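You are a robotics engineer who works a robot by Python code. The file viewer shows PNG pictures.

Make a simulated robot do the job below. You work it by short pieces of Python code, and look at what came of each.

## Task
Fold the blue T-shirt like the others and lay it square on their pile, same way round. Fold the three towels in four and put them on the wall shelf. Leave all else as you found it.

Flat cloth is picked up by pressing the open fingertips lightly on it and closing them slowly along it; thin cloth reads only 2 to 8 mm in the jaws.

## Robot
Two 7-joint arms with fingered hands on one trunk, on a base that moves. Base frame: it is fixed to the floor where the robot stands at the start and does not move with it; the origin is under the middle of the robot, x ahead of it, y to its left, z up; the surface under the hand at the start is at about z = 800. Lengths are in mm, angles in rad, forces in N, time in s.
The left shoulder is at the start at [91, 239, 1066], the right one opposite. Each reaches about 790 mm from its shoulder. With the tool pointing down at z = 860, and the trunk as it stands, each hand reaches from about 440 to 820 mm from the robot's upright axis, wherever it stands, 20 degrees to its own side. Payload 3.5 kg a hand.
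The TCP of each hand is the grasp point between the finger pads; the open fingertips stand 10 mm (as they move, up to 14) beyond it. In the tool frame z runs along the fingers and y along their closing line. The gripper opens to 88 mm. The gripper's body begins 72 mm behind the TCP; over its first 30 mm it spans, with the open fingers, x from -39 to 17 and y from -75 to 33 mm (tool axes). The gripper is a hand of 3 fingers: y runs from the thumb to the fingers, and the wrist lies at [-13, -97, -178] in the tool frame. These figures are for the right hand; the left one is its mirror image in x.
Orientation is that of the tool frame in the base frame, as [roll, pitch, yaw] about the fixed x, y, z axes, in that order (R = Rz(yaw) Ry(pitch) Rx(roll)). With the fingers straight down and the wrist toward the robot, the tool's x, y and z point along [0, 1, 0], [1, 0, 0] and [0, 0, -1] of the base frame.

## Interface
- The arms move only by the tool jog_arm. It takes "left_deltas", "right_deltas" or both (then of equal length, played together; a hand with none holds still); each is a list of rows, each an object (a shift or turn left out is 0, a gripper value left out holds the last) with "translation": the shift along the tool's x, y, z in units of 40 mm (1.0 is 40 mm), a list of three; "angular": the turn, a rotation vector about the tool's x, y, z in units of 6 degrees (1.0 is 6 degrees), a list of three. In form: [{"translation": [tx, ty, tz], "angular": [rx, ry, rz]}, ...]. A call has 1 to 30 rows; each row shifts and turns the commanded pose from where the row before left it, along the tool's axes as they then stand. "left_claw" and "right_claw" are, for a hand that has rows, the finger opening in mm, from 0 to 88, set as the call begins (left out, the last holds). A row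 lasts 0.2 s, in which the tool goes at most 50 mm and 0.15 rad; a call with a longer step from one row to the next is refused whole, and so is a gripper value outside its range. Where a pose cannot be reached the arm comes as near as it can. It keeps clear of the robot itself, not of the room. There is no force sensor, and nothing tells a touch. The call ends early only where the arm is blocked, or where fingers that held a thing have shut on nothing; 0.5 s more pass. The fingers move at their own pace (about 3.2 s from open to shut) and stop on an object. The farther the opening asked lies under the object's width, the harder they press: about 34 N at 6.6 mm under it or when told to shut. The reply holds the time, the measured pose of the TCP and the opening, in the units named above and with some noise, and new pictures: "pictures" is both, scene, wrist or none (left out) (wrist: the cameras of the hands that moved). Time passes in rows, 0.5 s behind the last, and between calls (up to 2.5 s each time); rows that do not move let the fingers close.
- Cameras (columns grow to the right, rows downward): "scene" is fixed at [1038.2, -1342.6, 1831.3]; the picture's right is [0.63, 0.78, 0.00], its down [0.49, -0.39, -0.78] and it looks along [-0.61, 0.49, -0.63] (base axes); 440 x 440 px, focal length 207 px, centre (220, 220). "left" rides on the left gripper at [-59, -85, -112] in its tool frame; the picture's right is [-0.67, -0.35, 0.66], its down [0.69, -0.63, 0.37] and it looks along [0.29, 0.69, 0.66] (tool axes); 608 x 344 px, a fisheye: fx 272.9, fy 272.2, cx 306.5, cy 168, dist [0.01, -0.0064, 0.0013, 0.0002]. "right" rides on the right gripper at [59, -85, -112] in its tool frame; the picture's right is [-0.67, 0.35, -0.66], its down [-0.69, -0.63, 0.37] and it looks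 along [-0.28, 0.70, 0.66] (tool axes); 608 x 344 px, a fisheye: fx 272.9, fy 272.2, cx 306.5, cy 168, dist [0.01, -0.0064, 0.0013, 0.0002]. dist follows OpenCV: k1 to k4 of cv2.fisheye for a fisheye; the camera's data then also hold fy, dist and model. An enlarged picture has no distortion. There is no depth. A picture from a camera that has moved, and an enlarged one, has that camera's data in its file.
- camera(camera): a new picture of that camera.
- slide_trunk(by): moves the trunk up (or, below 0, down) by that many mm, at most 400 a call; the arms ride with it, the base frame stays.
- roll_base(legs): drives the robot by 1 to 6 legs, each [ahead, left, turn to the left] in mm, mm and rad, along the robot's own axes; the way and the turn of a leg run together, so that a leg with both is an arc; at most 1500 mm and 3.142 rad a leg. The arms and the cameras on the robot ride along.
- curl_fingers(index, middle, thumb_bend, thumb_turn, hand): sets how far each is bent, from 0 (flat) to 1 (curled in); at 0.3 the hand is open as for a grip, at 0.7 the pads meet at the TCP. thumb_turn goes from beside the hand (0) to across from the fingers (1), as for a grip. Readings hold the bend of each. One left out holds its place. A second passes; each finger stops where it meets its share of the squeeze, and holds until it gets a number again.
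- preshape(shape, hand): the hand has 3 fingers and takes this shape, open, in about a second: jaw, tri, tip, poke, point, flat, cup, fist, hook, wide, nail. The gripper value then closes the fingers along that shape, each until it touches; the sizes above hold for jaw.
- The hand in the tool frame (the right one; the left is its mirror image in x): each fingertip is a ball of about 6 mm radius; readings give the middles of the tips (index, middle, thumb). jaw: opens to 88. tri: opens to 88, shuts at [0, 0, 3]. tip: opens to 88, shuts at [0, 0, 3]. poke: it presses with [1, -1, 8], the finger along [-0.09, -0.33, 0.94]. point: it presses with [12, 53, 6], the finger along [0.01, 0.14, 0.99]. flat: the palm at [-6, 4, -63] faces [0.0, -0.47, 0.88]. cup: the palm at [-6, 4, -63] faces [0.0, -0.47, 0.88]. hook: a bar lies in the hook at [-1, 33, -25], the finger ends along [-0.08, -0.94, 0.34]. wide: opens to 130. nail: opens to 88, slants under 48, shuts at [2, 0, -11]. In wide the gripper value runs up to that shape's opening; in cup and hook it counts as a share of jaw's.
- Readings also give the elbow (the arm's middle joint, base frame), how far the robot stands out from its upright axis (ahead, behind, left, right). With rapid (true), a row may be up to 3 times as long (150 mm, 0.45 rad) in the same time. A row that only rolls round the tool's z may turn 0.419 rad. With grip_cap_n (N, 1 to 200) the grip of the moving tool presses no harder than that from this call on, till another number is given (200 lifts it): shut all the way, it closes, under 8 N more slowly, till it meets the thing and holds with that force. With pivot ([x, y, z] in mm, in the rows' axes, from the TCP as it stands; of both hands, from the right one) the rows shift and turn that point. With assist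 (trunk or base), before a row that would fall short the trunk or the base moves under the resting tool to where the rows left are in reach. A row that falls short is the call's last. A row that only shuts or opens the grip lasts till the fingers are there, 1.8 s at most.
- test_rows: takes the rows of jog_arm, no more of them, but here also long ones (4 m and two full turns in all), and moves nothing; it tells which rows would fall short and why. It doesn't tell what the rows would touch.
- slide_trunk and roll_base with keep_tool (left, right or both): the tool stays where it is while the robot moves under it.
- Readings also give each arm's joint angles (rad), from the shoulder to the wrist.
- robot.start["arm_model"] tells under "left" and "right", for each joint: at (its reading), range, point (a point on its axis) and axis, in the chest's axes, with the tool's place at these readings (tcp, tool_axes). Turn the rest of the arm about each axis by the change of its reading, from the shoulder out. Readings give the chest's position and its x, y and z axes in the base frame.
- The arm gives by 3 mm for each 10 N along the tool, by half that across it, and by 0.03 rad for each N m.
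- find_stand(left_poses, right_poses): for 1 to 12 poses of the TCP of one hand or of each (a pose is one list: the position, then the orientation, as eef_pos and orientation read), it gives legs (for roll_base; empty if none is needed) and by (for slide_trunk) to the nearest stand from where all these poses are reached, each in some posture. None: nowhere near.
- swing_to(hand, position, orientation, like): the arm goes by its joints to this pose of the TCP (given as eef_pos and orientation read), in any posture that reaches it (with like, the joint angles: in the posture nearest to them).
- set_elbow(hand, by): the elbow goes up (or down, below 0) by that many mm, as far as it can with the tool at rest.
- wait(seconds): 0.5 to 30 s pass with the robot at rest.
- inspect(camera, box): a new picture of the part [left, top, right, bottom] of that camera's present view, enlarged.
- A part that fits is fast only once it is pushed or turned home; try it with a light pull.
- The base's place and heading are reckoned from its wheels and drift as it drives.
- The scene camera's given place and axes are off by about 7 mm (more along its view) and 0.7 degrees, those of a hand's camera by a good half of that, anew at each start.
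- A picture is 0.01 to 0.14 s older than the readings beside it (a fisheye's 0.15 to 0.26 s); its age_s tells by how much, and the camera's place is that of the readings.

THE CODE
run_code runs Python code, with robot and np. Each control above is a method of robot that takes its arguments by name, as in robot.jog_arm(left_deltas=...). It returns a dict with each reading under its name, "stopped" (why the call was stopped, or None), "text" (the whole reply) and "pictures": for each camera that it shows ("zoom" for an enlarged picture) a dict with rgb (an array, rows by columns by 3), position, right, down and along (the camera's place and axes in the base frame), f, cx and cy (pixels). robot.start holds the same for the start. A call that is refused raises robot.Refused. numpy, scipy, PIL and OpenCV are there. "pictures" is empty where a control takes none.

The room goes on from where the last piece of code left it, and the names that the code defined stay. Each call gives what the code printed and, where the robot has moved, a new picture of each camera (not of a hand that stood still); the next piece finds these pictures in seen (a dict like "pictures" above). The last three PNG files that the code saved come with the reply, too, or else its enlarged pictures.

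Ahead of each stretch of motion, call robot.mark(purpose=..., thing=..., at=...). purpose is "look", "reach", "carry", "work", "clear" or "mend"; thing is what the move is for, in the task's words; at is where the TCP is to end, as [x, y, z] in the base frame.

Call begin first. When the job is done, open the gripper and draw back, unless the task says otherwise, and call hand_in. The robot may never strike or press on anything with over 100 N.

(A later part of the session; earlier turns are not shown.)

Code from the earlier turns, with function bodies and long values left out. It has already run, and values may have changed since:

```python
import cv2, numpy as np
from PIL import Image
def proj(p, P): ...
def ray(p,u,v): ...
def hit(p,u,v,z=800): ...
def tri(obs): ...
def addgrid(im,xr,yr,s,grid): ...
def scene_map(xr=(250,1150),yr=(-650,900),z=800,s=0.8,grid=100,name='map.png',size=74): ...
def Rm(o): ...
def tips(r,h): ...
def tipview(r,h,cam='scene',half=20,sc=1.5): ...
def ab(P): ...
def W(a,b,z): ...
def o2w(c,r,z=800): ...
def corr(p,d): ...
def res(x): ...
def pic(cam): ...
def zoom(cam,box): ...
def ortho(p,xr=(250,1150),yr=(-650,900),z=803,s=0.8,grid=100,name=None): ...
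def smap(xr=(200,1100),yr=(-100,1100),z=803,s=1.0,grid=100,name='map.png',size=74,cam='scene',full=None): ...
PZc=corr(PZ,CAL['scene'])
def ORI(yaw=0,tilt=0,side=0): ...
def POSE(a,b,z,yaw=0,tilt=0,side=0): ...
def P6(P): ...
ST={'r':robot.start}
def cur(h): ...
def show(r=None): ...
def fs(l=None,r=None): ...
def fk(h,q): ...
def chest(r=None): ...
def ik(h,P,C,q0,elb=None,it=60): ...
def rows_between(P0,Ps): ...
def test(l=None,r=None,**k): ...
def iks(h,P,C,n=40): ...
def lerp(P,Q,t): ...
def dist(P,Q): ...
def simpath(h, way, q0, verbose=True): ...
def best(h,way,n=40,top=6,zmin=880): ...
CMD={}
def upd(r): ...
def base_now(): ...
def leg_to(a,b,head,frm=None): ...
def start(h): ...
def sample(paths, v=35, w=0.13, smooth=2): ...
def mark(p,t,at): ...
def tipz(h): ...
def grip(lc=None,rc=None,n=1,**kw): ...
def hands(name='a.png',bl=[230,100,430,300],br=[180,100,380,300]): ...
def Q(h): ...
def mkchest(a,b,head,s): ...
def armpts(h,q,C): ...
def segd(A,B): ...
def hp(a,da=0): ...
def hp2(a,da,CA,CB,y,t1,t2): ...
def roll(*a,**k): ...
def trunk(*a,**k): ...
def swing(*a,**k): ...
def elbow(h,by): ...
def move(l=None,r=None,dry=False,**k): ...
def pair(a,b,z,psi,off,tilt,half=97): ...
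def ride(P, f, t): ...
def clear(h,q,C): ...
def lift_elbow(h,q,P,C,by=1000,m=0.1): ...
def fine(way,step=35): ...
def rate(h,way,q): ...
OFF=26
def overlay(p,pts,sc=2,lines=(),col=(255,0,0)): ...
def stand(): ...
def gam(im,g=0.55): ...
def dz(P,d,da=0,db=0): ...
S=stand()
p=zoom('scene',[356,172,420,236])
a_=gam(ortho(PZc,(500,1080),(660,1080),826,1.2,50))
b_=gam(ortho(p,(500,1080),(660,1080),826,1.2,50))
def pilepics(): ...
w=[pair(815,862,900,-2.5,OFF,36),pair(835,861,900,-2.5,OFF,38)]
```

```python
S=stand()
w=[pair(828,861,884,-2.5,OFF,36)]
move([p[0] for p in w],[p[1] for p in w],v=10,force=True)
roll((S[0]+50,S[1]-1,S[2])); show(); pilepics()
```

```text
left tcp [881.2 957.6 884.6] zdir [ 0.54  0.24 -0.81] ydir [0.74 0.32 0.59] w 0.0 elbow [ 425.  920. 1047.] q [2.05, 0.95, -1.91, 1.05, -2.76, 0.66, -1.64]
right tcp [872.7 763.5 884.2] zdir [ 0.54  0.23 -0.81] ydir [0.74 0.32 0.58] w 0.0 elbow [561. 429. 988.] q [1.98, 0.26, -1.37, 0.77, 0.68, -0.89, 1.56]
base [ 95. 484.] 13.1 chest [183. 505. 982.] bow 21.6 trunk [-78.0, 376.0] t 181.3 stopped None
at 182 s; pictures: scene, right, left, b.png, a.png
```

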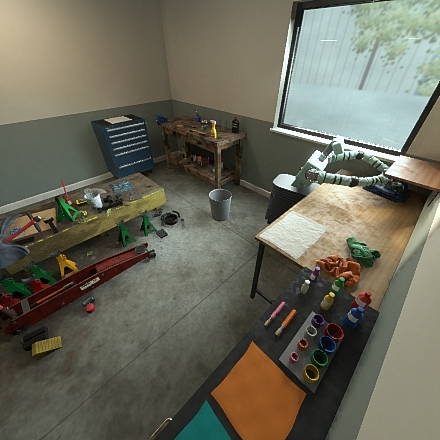

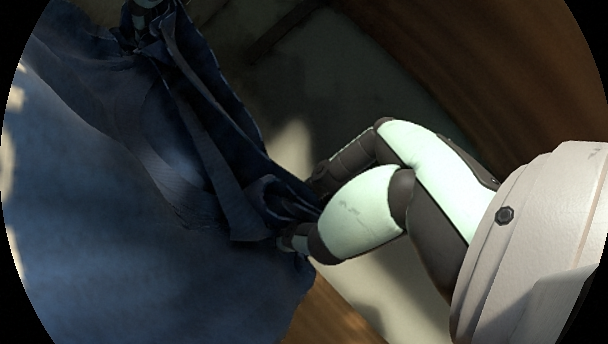

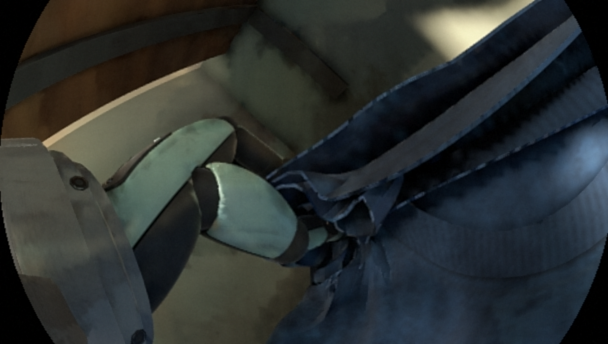

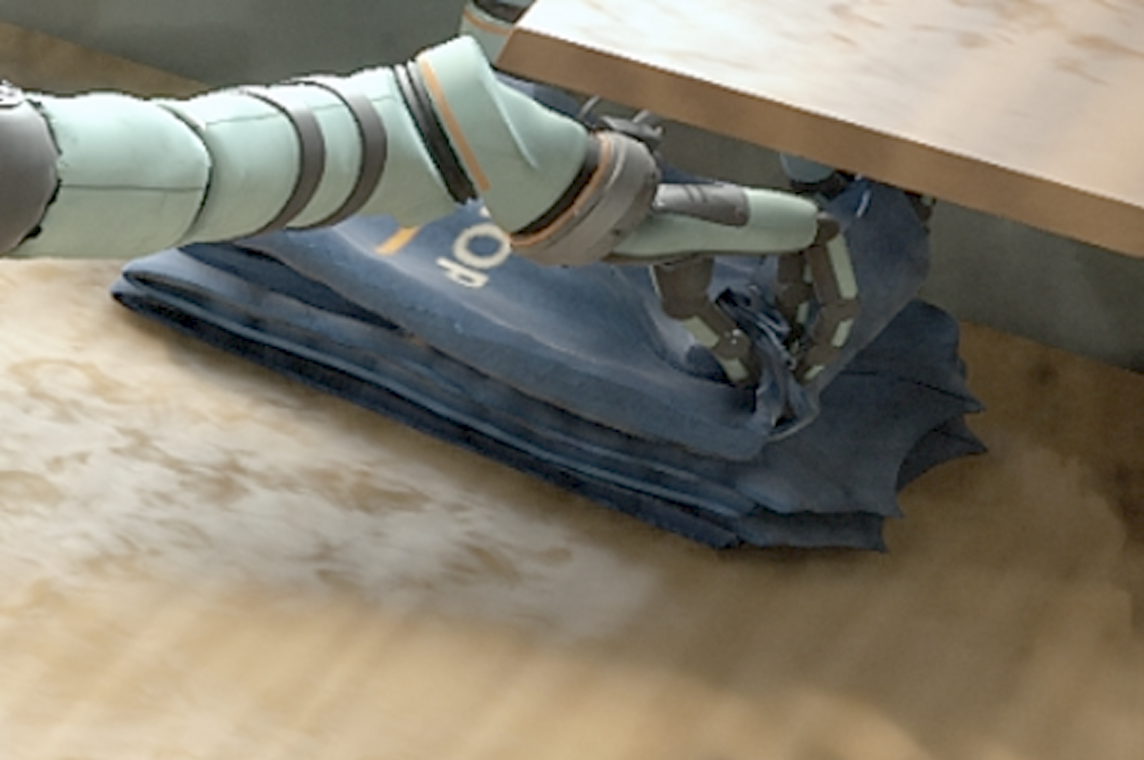

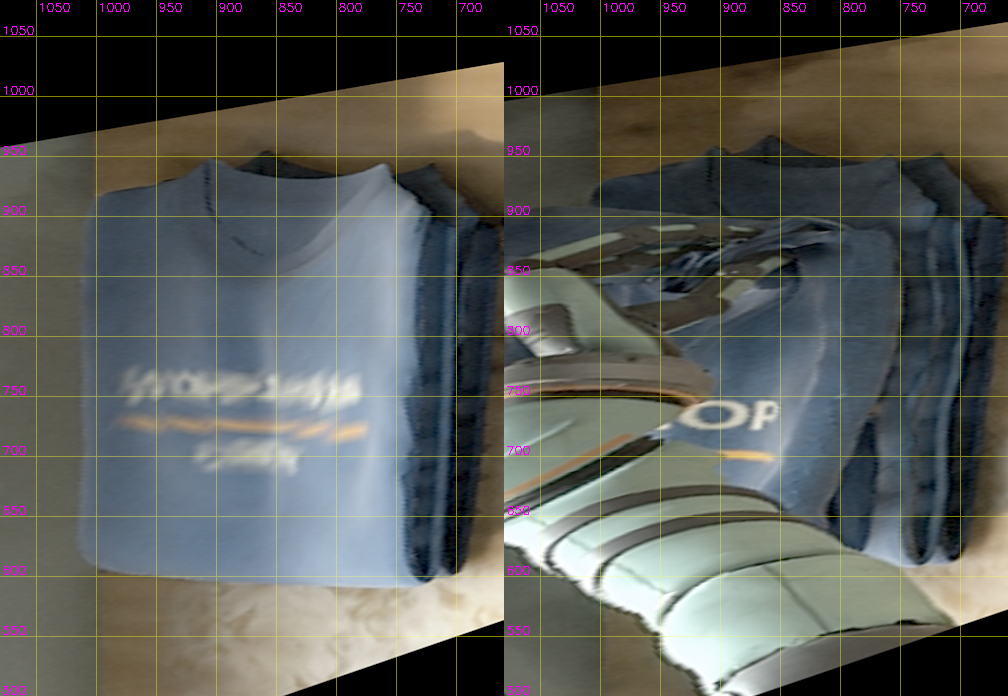

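```python
w=pair(876,860,858,-2.5,OFF,34)
move([w[0]],[w[1]],v=10,force=True)
mark('clear','blue T-shirt',POSE(940,762,880))
def along(P,x=0,y=0,z=0): return (P[0]+P[1]@np.array([x,y,z],float),P[1])
move([along(w[0],y=17)],[along(w[1],y=17)],v=2.7,hold=1,lc=36,rc=36,force=True); show(); pilepics()
R9=pic('right'); L9=pic('left')
Image.fromarray(gam(np.vstack([cv2.resize(x['rgb'],None,fx=1.8,fy=1.8,interpolation=cv2.INTER_CUBIC) for x in (L9,R9)]))).save('c.png')
```

```text
left tcp [893.5 962.2 867.6] zdir [ 0.51  0.23 -0.83] ydir [0.76 0.33 0.56] w 35.1 elbow [ 439.  906. 1032.] q [2.01, 0.87, -1.91, 0.9, -2.62, 0.58, -1.72]
right tcp [885.5 767.8 867.4] zdir [ 0.52  0.22 -0.83] ydir [0.76 0.33 0.56] w 22.3 elbow [545. 455. 979.] q [1.98, 0.16, -1.36, 0.54, 0.72, -0.76, 1.42]
base [ 95. 484.] 13.2 chest [183. 504. 982.] bow 21.6 trunk [-78.0, 376.0] t 185.7 stopped None
at 186 s; pictures: scene, right, left, b.png, a.png, c.png
```

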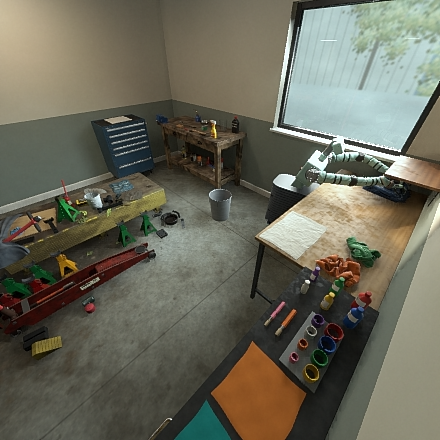

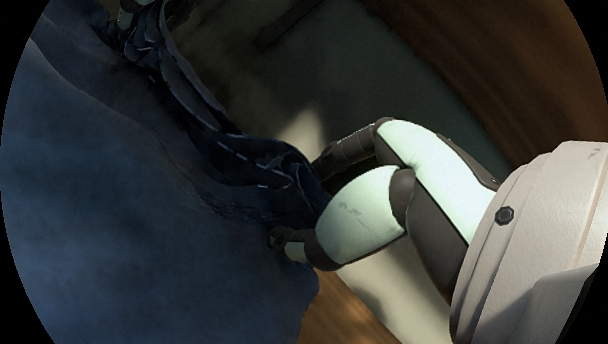

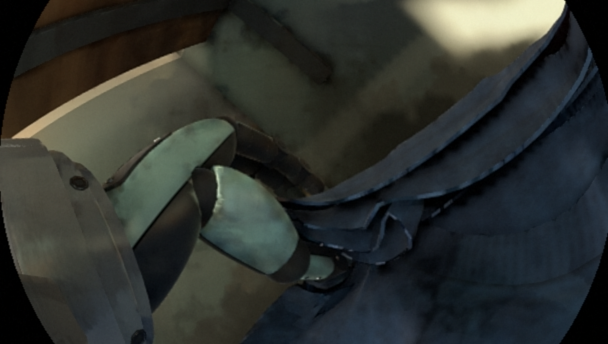

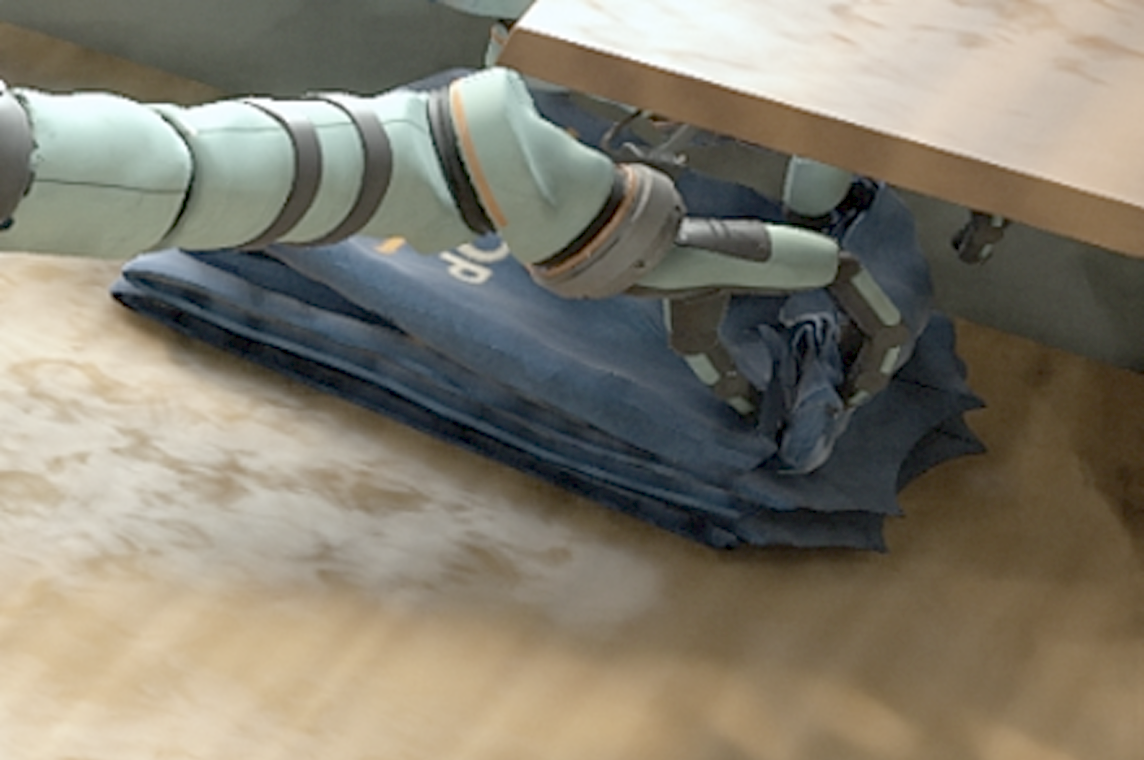

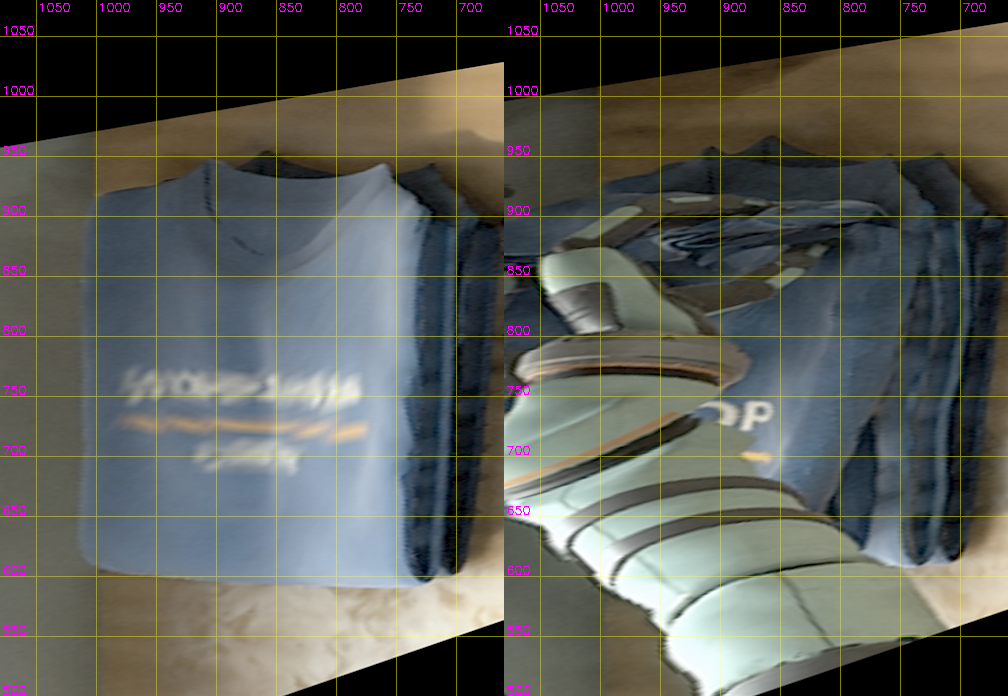

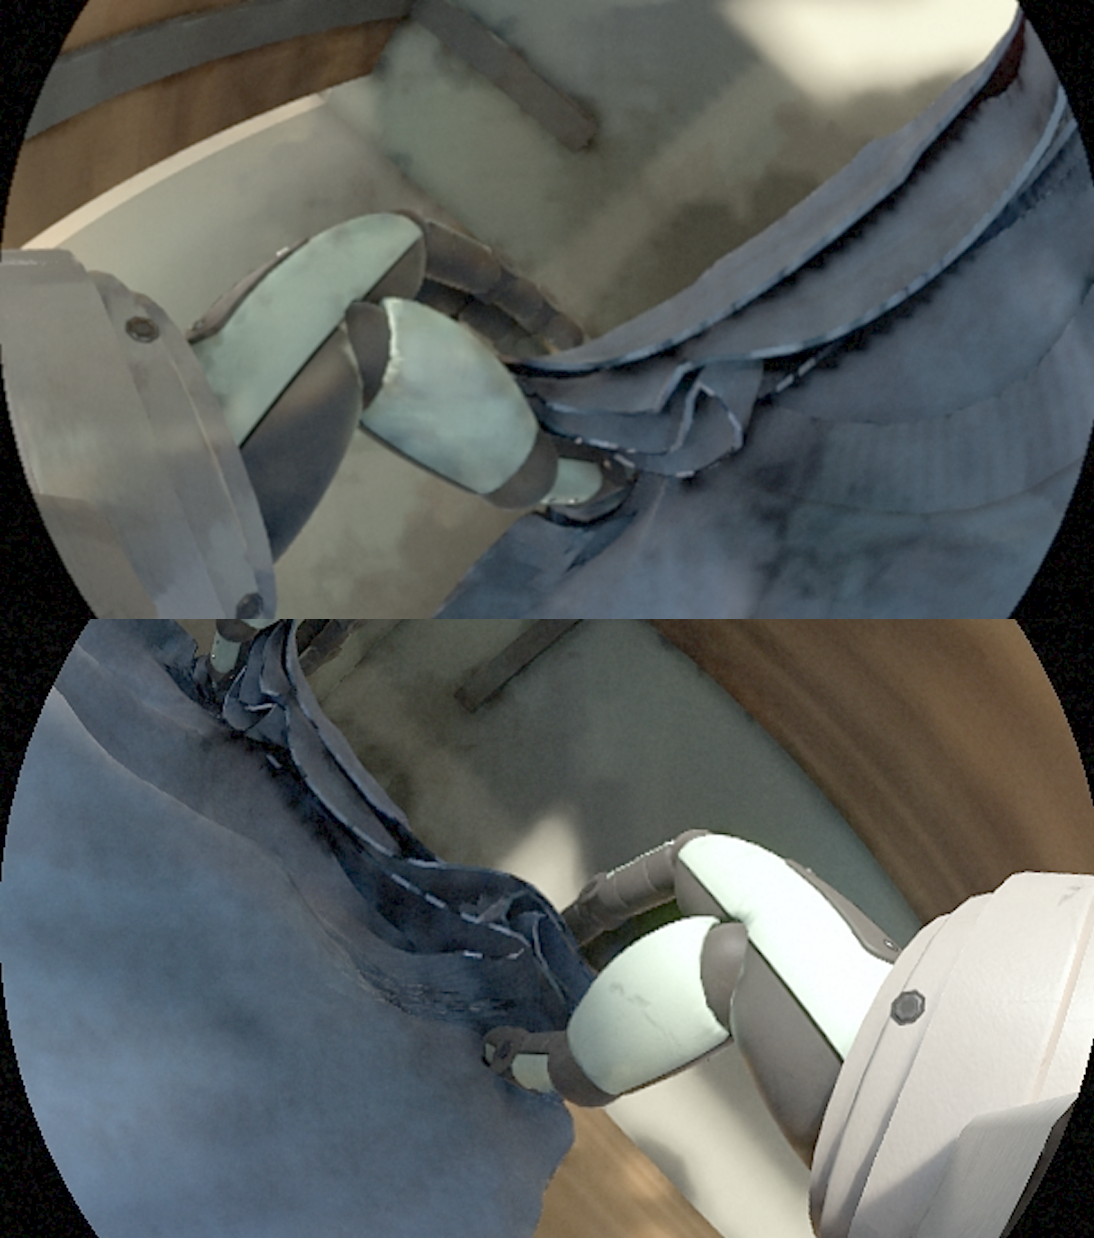

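```python
print(ST['r']['right_bend'],tipz('left'),tipz('right'))
a=dz(CMD['left'],10); b=dz(CMD['right'],10)
move([a],[b],v=3,hold=2,lc=52,rc=52,force=True)
print(ST['r']['right_grip_width'],tipz('left'),tipz('right'))
R9=pic('right'); L9=pic('left')
Image.fromarray(gam(np.vstack([cv2.resize(x['rgb'],None,fx=1.8,fy=1.8,interpolation=cv2.INTER_CUBIC) for x in (L9,R9)]))).save('c.png')
p=zoom('scene',[270,150,350,230]); Image.fromarray(gam(cv2.resize(p['rgb'],None,fx=2,fy=2,interpolation=cv2.INTER_CUBIC),.8)).save('b.png')
```

```text
[0.59, 0.6, 0.61, 1.0] [[915.4, 966.9, 878.5], [909.9, 978.7, 878.5], [875.8, 955.1, 852.5]] [[898.6, 778.4, 875.1], [902.5, 765.4, 874.3], [875.1, 764.3, 857.2]]
52.6 [[921.3, 969.4, 892.5], [915.6, 981.5, 891.8], [870.1, 952.3, 856.7]] [[908.1, 784.1, 891.5], [913.8, 770.7, 893.9], [861.6, 758.3, 856.6]]
at 189 s; pictures: scene, right, left, c.png, b.png
```

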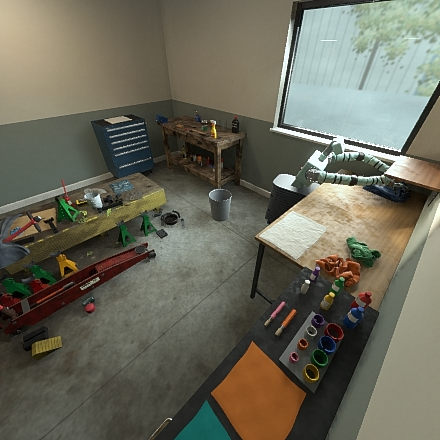

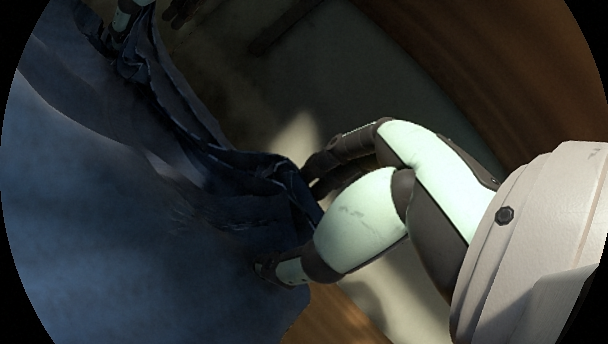

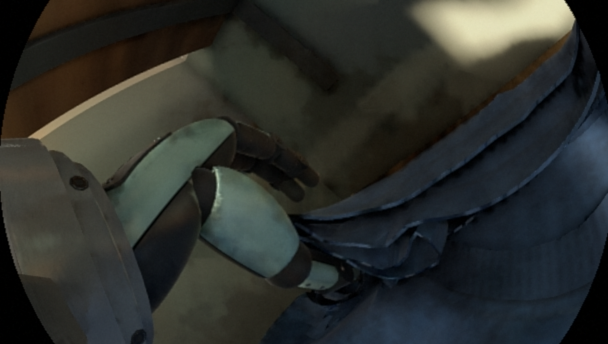

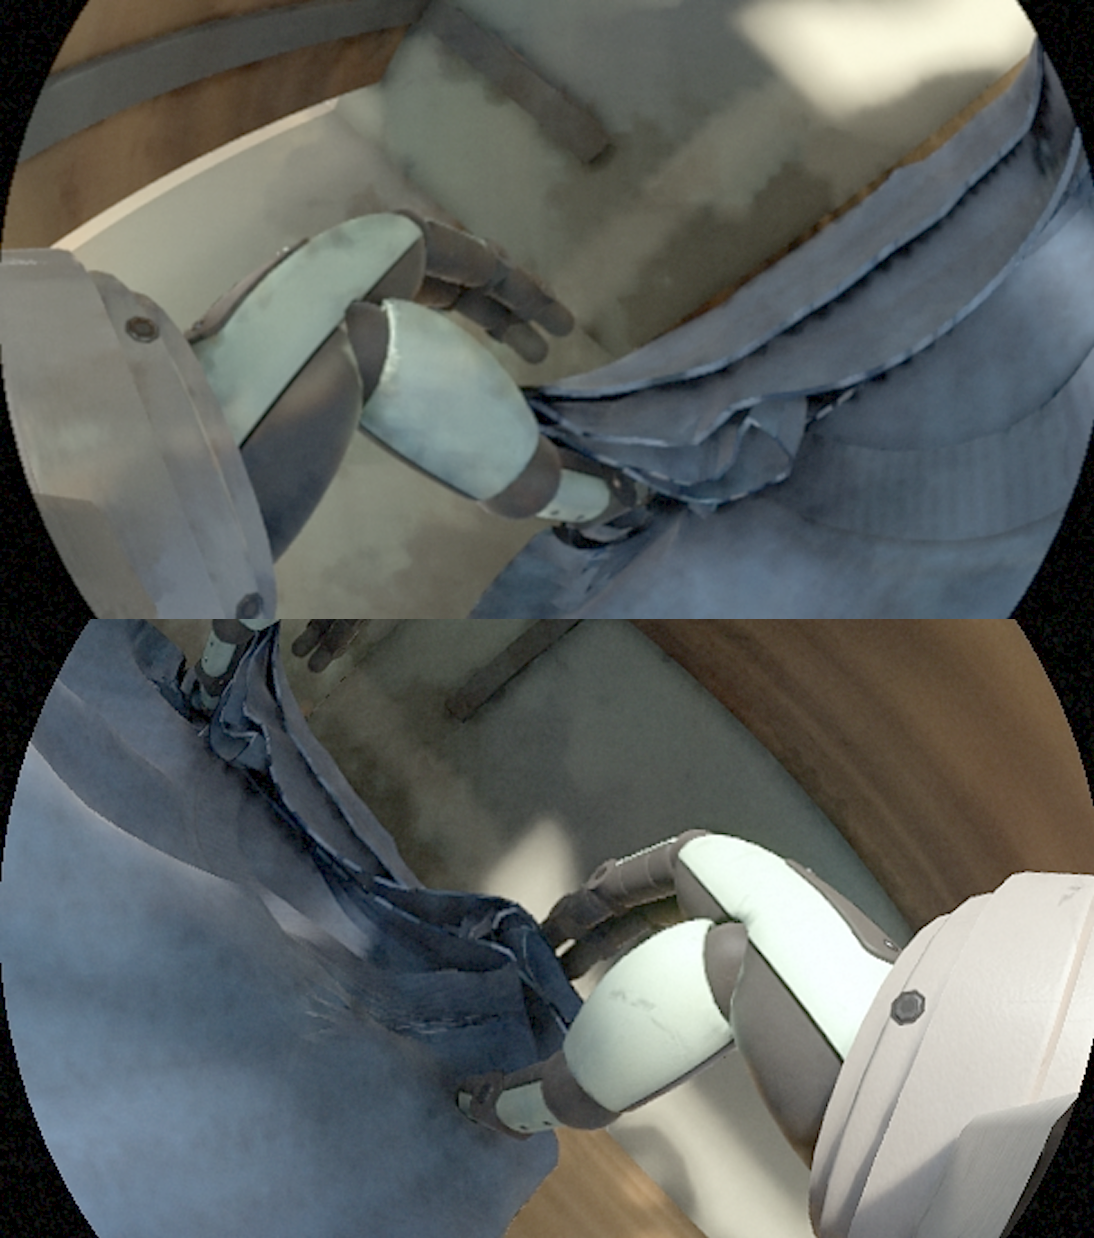

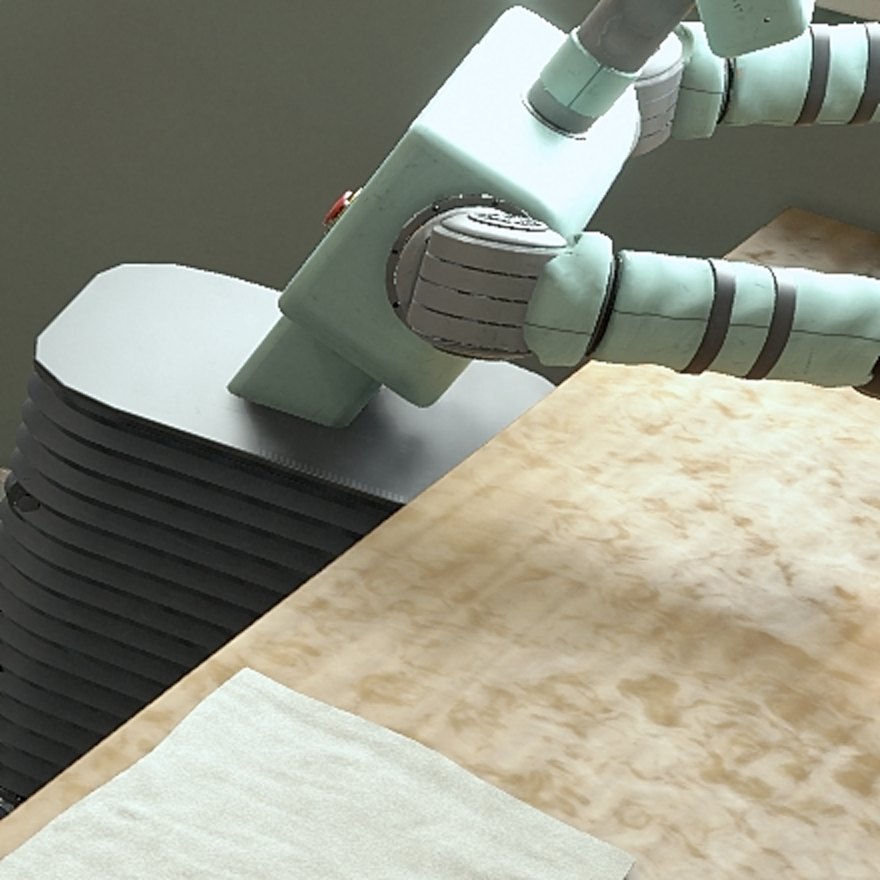

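```python
bp,bt=base_now(); ey=np.array([-np.sin(bt),np.cos(bt),0]); ex=np.array([np.cos(bt),np.sin(bt),0]); o=np.r_[bp,0]
for (u,v),lat in (((425,405),-110),((345,427),-60),((578,232),-150)):
    d=ray(p,u/2,v/2); t=(lat-(p['position']-o)@ey)/(d@ey); X=p['position']+t*d; print(round((X-o)@ex),round(X[2]),ab(X).round())
S=stand(); roll((S[0]+58,S[1]-2,S[2])); show(); pilepics()
R9=pic('right'); L9=pic('left')
Image.fromarray(gam(np.vstack([cv2.resize(x['rgb'],None,fx=1.8,fy=1.8,interpolation=cv2.INTER_CUBIC) for x in (L9,R9)]))).save('c.png')
```

```text
118 806 [234. 404. 806.]
51 737 [158. 437. 737.]
193 1008 [ 317.  382. 1008.]
left tcp [949.8 959.9 878.4] zdir [ 0.51  0.22 -0.83] ydir [0.76 0.33 0.56] w 51.6 elbow [ 494.  905. 1039.] q [2.04, 0.88, -1.92, 0.91, -2.59, 0.58, -1.75]
right tcp [941.6 766.8 879.1] zdir [ 0.52  0.22 -0.83] ydir [0.76 0.33 0.56] w 52.6 elbow [603. 451. 985.] q [1.99, 0.17, -1.34, 0.55, 0.74, -0.78, 1.4]
base [157. 482.] 12.6 chest [240. 503. 982.] bow 21.6 trunk [-78.0, 376.0] t 193.6 stopped None
at 194 s; pictures: scene, right, left, b.png, a.png, c.png
```

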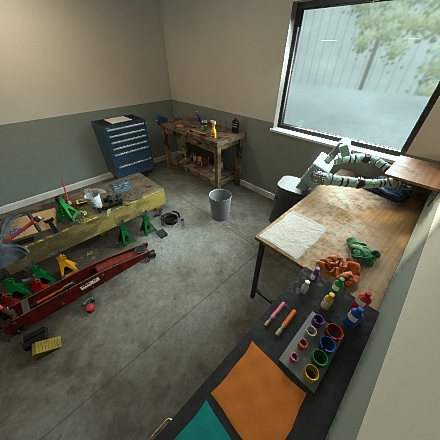

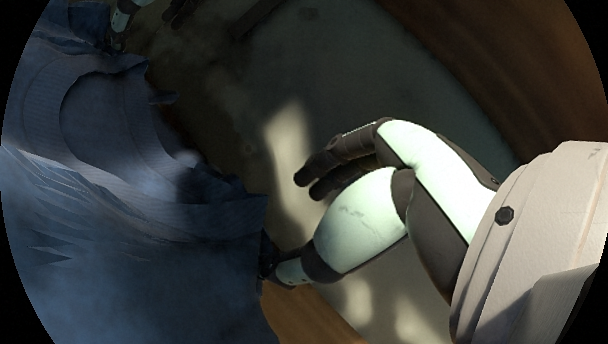

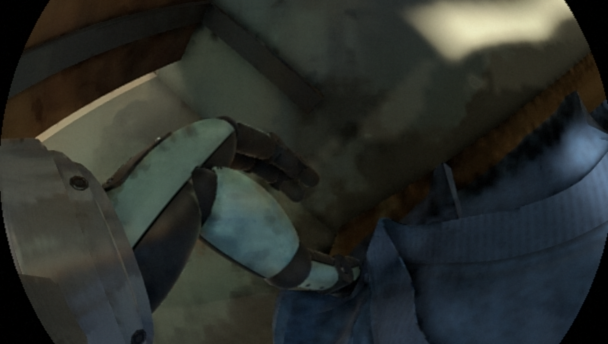

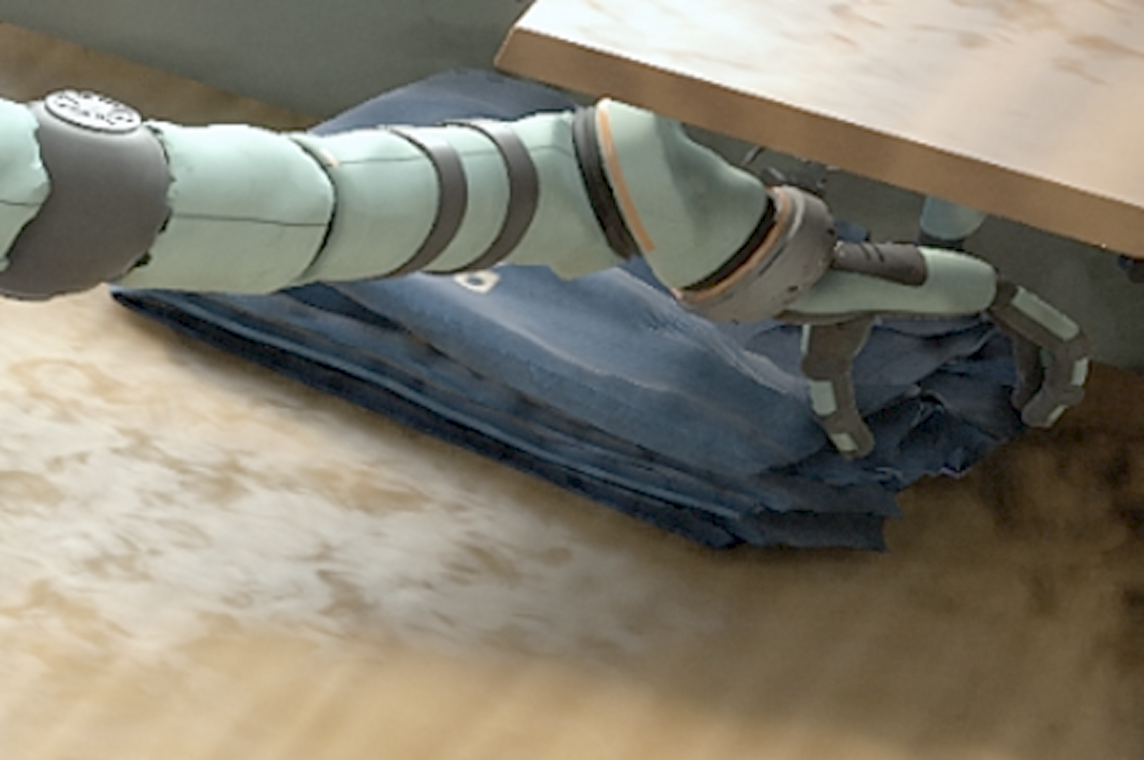

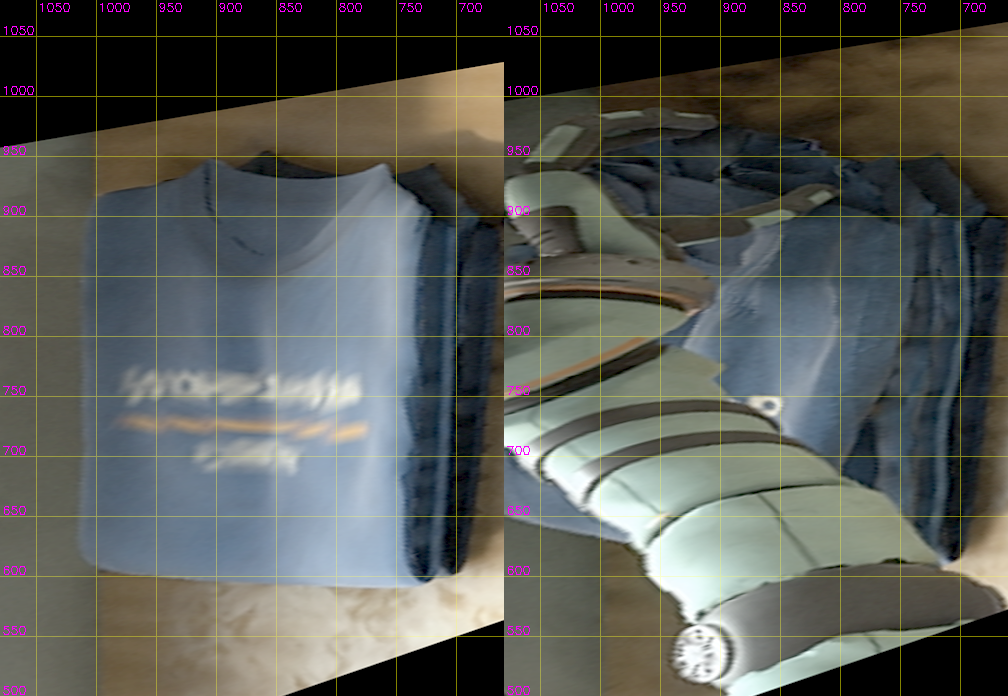

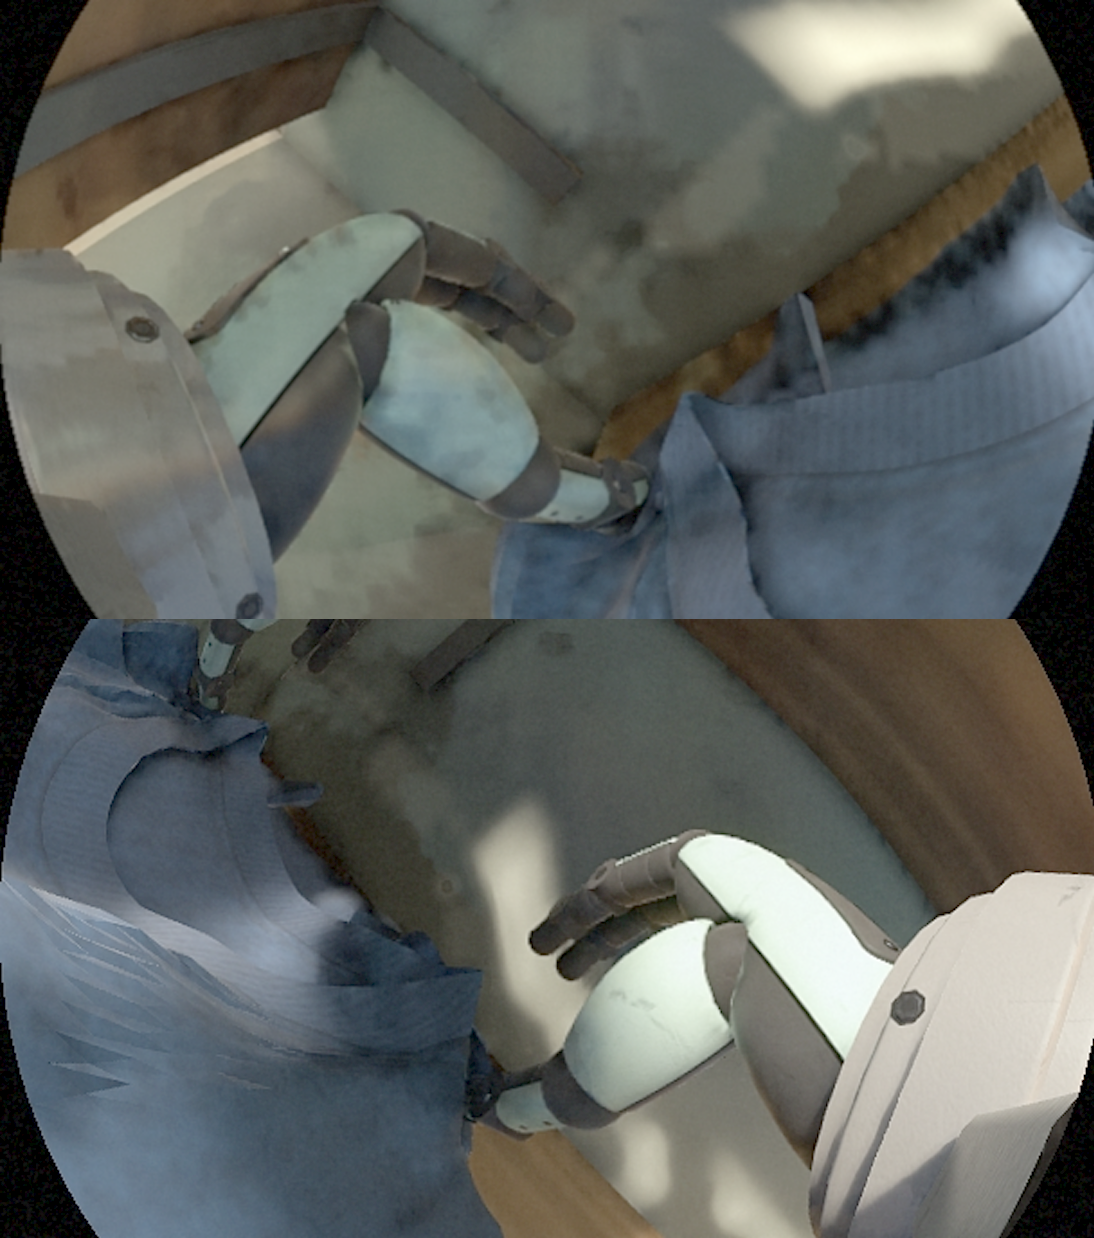

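```python
w=[pair(946,863,893,-2.5,OFF,38),pair(940,863,908,-2.5,OFF,42)]
for i,h in enumerate(('left','right')): print(h,rate(h,[(cur(h),chest())]+[(p[i],chest()) for p in w],Q(h))[:3])
move([w[0][0]],[w[0][1]],v=10,force=True)
move([w[1][0]],[w[1][1]],v=5,lc=26,rc=26,force=True)
print(tipz('left'),tipz('right'))
S=stand(); roll((S[0]-330,S[1]-20,S[2])); show(); pilepics()
R9=pic('right'); L9=pic('left')
Image.fromarray(gam(np.vstack([cv2.resize(x['rgb'],None,fx=1.8,fy=1.8,interpolation=cv2.INTER_CUBIC) for x in (L9,R9)]))).save('c.png')
```

```text
left (np.float64(2.7), 0.03, (7, 'shelf'))
right (np.float64(0.1), 0.45, (11, 'shelf'))
[[955.1, 958.9, 914.9], [952.4, 972.9, 917.3], [938.0, 955.8, 901.9]] [[947.3, 776.4, 917.4], [952.9, 763.3, 917.8], [924.7, 759.9, 892.5]]
left tcp [613.2 932.1 906.9] zdir [ 0.61  0.26 -0.75] ydir [0.69 0.3  0.67] w 26.8 elbow [ 164.  845. 1095.] q [2.29, 0.78, -2.52, 1.04, -2.87, 0.55, -0.95]
right tcp [603.9 738.3 907. ] zdir [ 0.61  0.27 -0.74] ydir [0.68 0.29 0.67] w 25.3 elbow [283. 400. 989.] q [1.97, 0.26, -1.35, 0.77, 0.51, -0.88, 1.66]
base [-177.  458.] 13.0 chest [-94. 478. 983.] bow 21.5 trunk [-79.0, 376.0] t 199.8 stopped None
at 200 s; pictures: scene, right, left, b.png, a.png, c.png
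```

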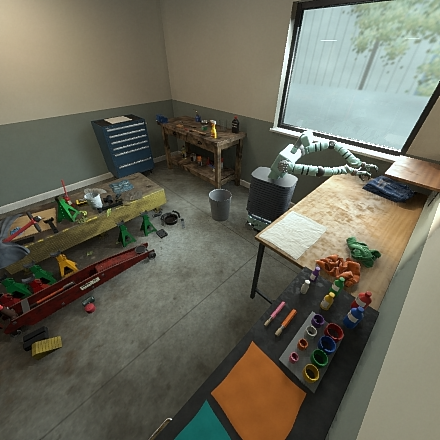

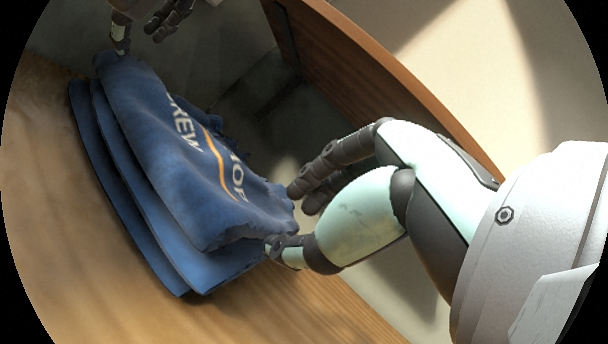

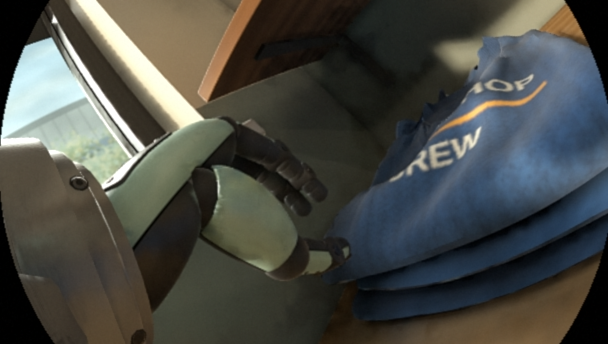

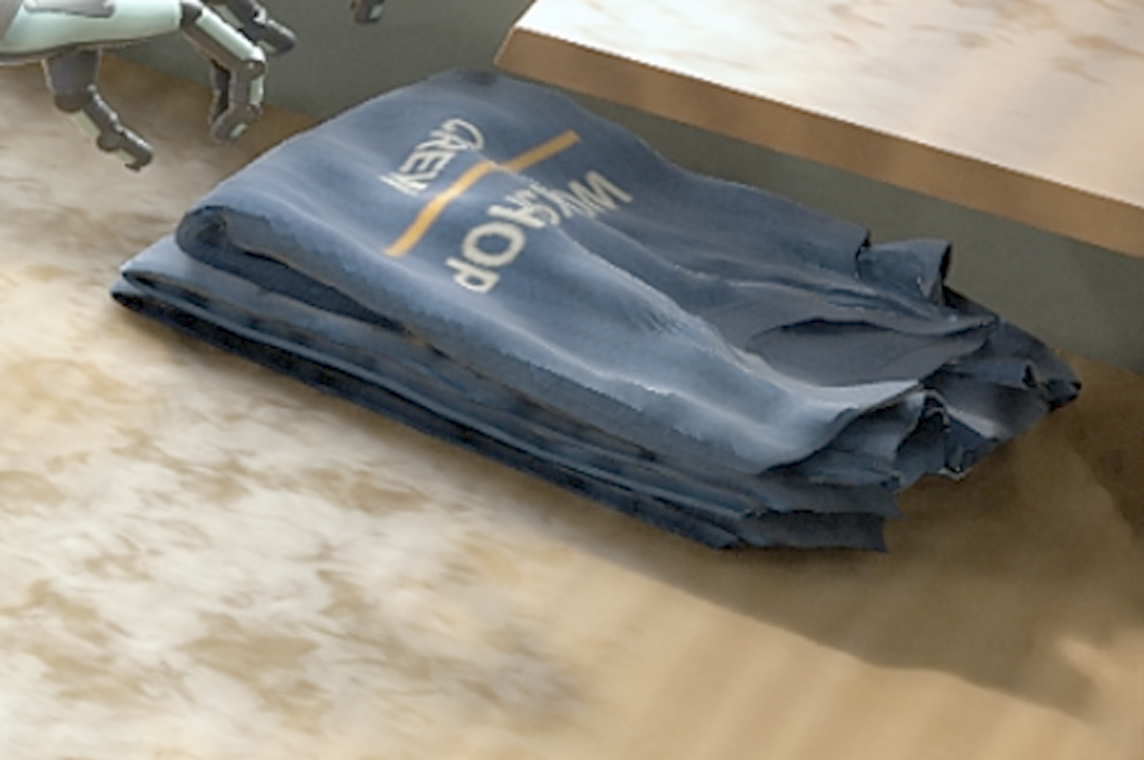

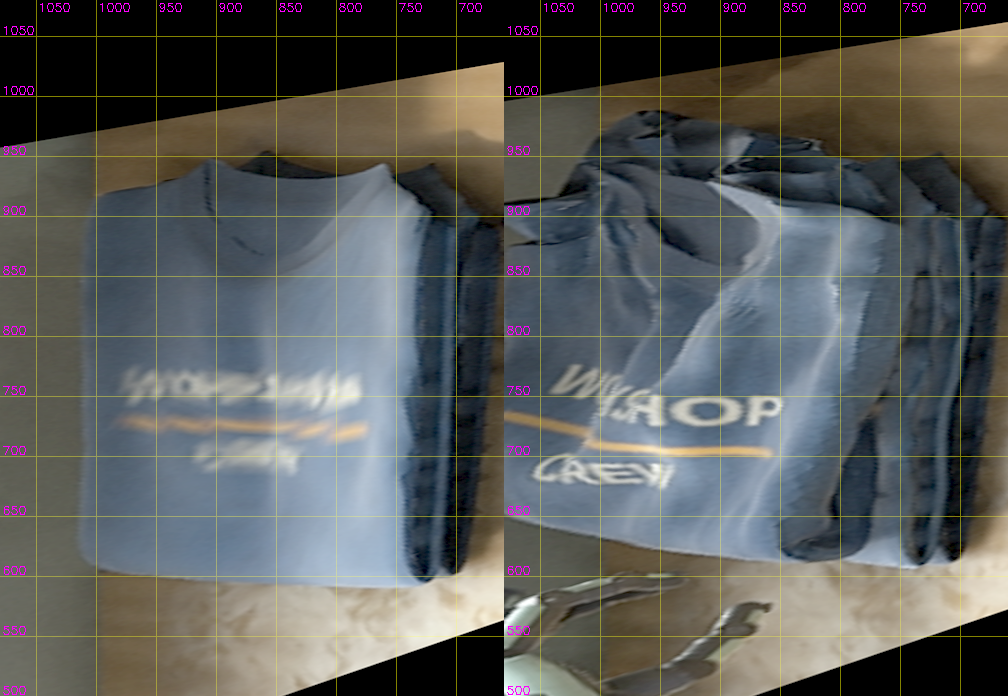

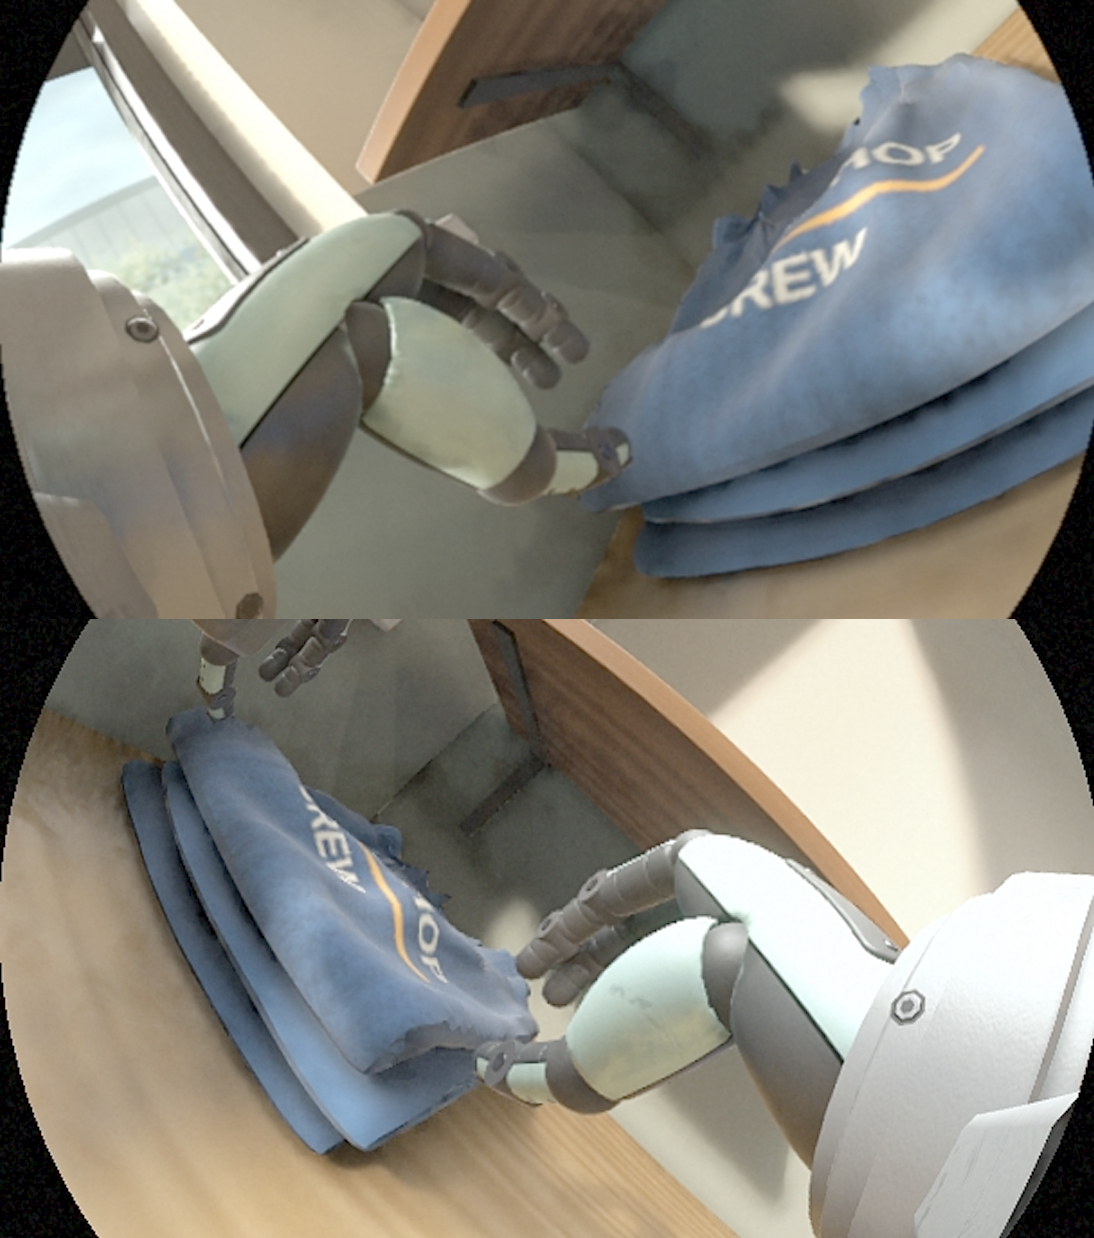

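```python
PS=zoom('scene',[356,172,420,236])
def T(*o):
    X,e=tri(list(o)); return ab(X).round().tolist(),round(max(e),1)
r=lambda u,v:(R9,u/1.8,(v-619)/1.8); l=lambda u,v:(L9,u/1.8,v/1.8); s=lambda u,v:(PS,u/2.6,v/2.6)
print('mine near right',T(s(180,242),r(366,1068)))
print('pile top near right',T(s(122,270),r(362,1148)))
print('pile low near right',T(s(112,295),r(322,1152)))
print('mine near left',T(r(168,725),l(585,500)))
print('pile top near left',T(r(165,768),l(645,512)))
print('pile low near left',T(r(124,770),l(640,565)))
print('bar right',T(s(388,252),r(427,980),l(985,148)),'bar/ P',T(s(470,290),r(445,975),l(960,135)))
print('right shoulder',T(s(765,470),r(535,1035)))
Image.fromarray(np.hstack([gam(ortho(PS,(560,1040),(640,1100),z,1.3,50)) for z in (845,865)])).save('a.png')
zr=zoom('right',[40,30,330,320]); Image.fromarray(gam(cv2.resize(zr['rgb'],None,fx=1.6,fy=1.6),.7)).save('b.png')
```

```text
mine near right ([623.0, 765.0, 839.0], 1.0)
pile top near right ([607.0, 743.0, 823.0], 0.6)
pile low near right ([608.0, 752.0, 805.0], 1.6)
mine near left ([694.0, 1083.0, 819.0], 0.0)
pile top near left ([667.0, 1016.0, 814.0], 1.0)
pile low near left ([644.0, 1026.0, 796.0], 0.9)
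bar right ([705.0, 789.0, 857.0], 2.2) bar/ P ([746.0, 789.0, 853.0], 4.3)
right shoulder ([894.0, 723.0, 841.0], 0.8)
at 200 s; pictures: a.png, b.png
```

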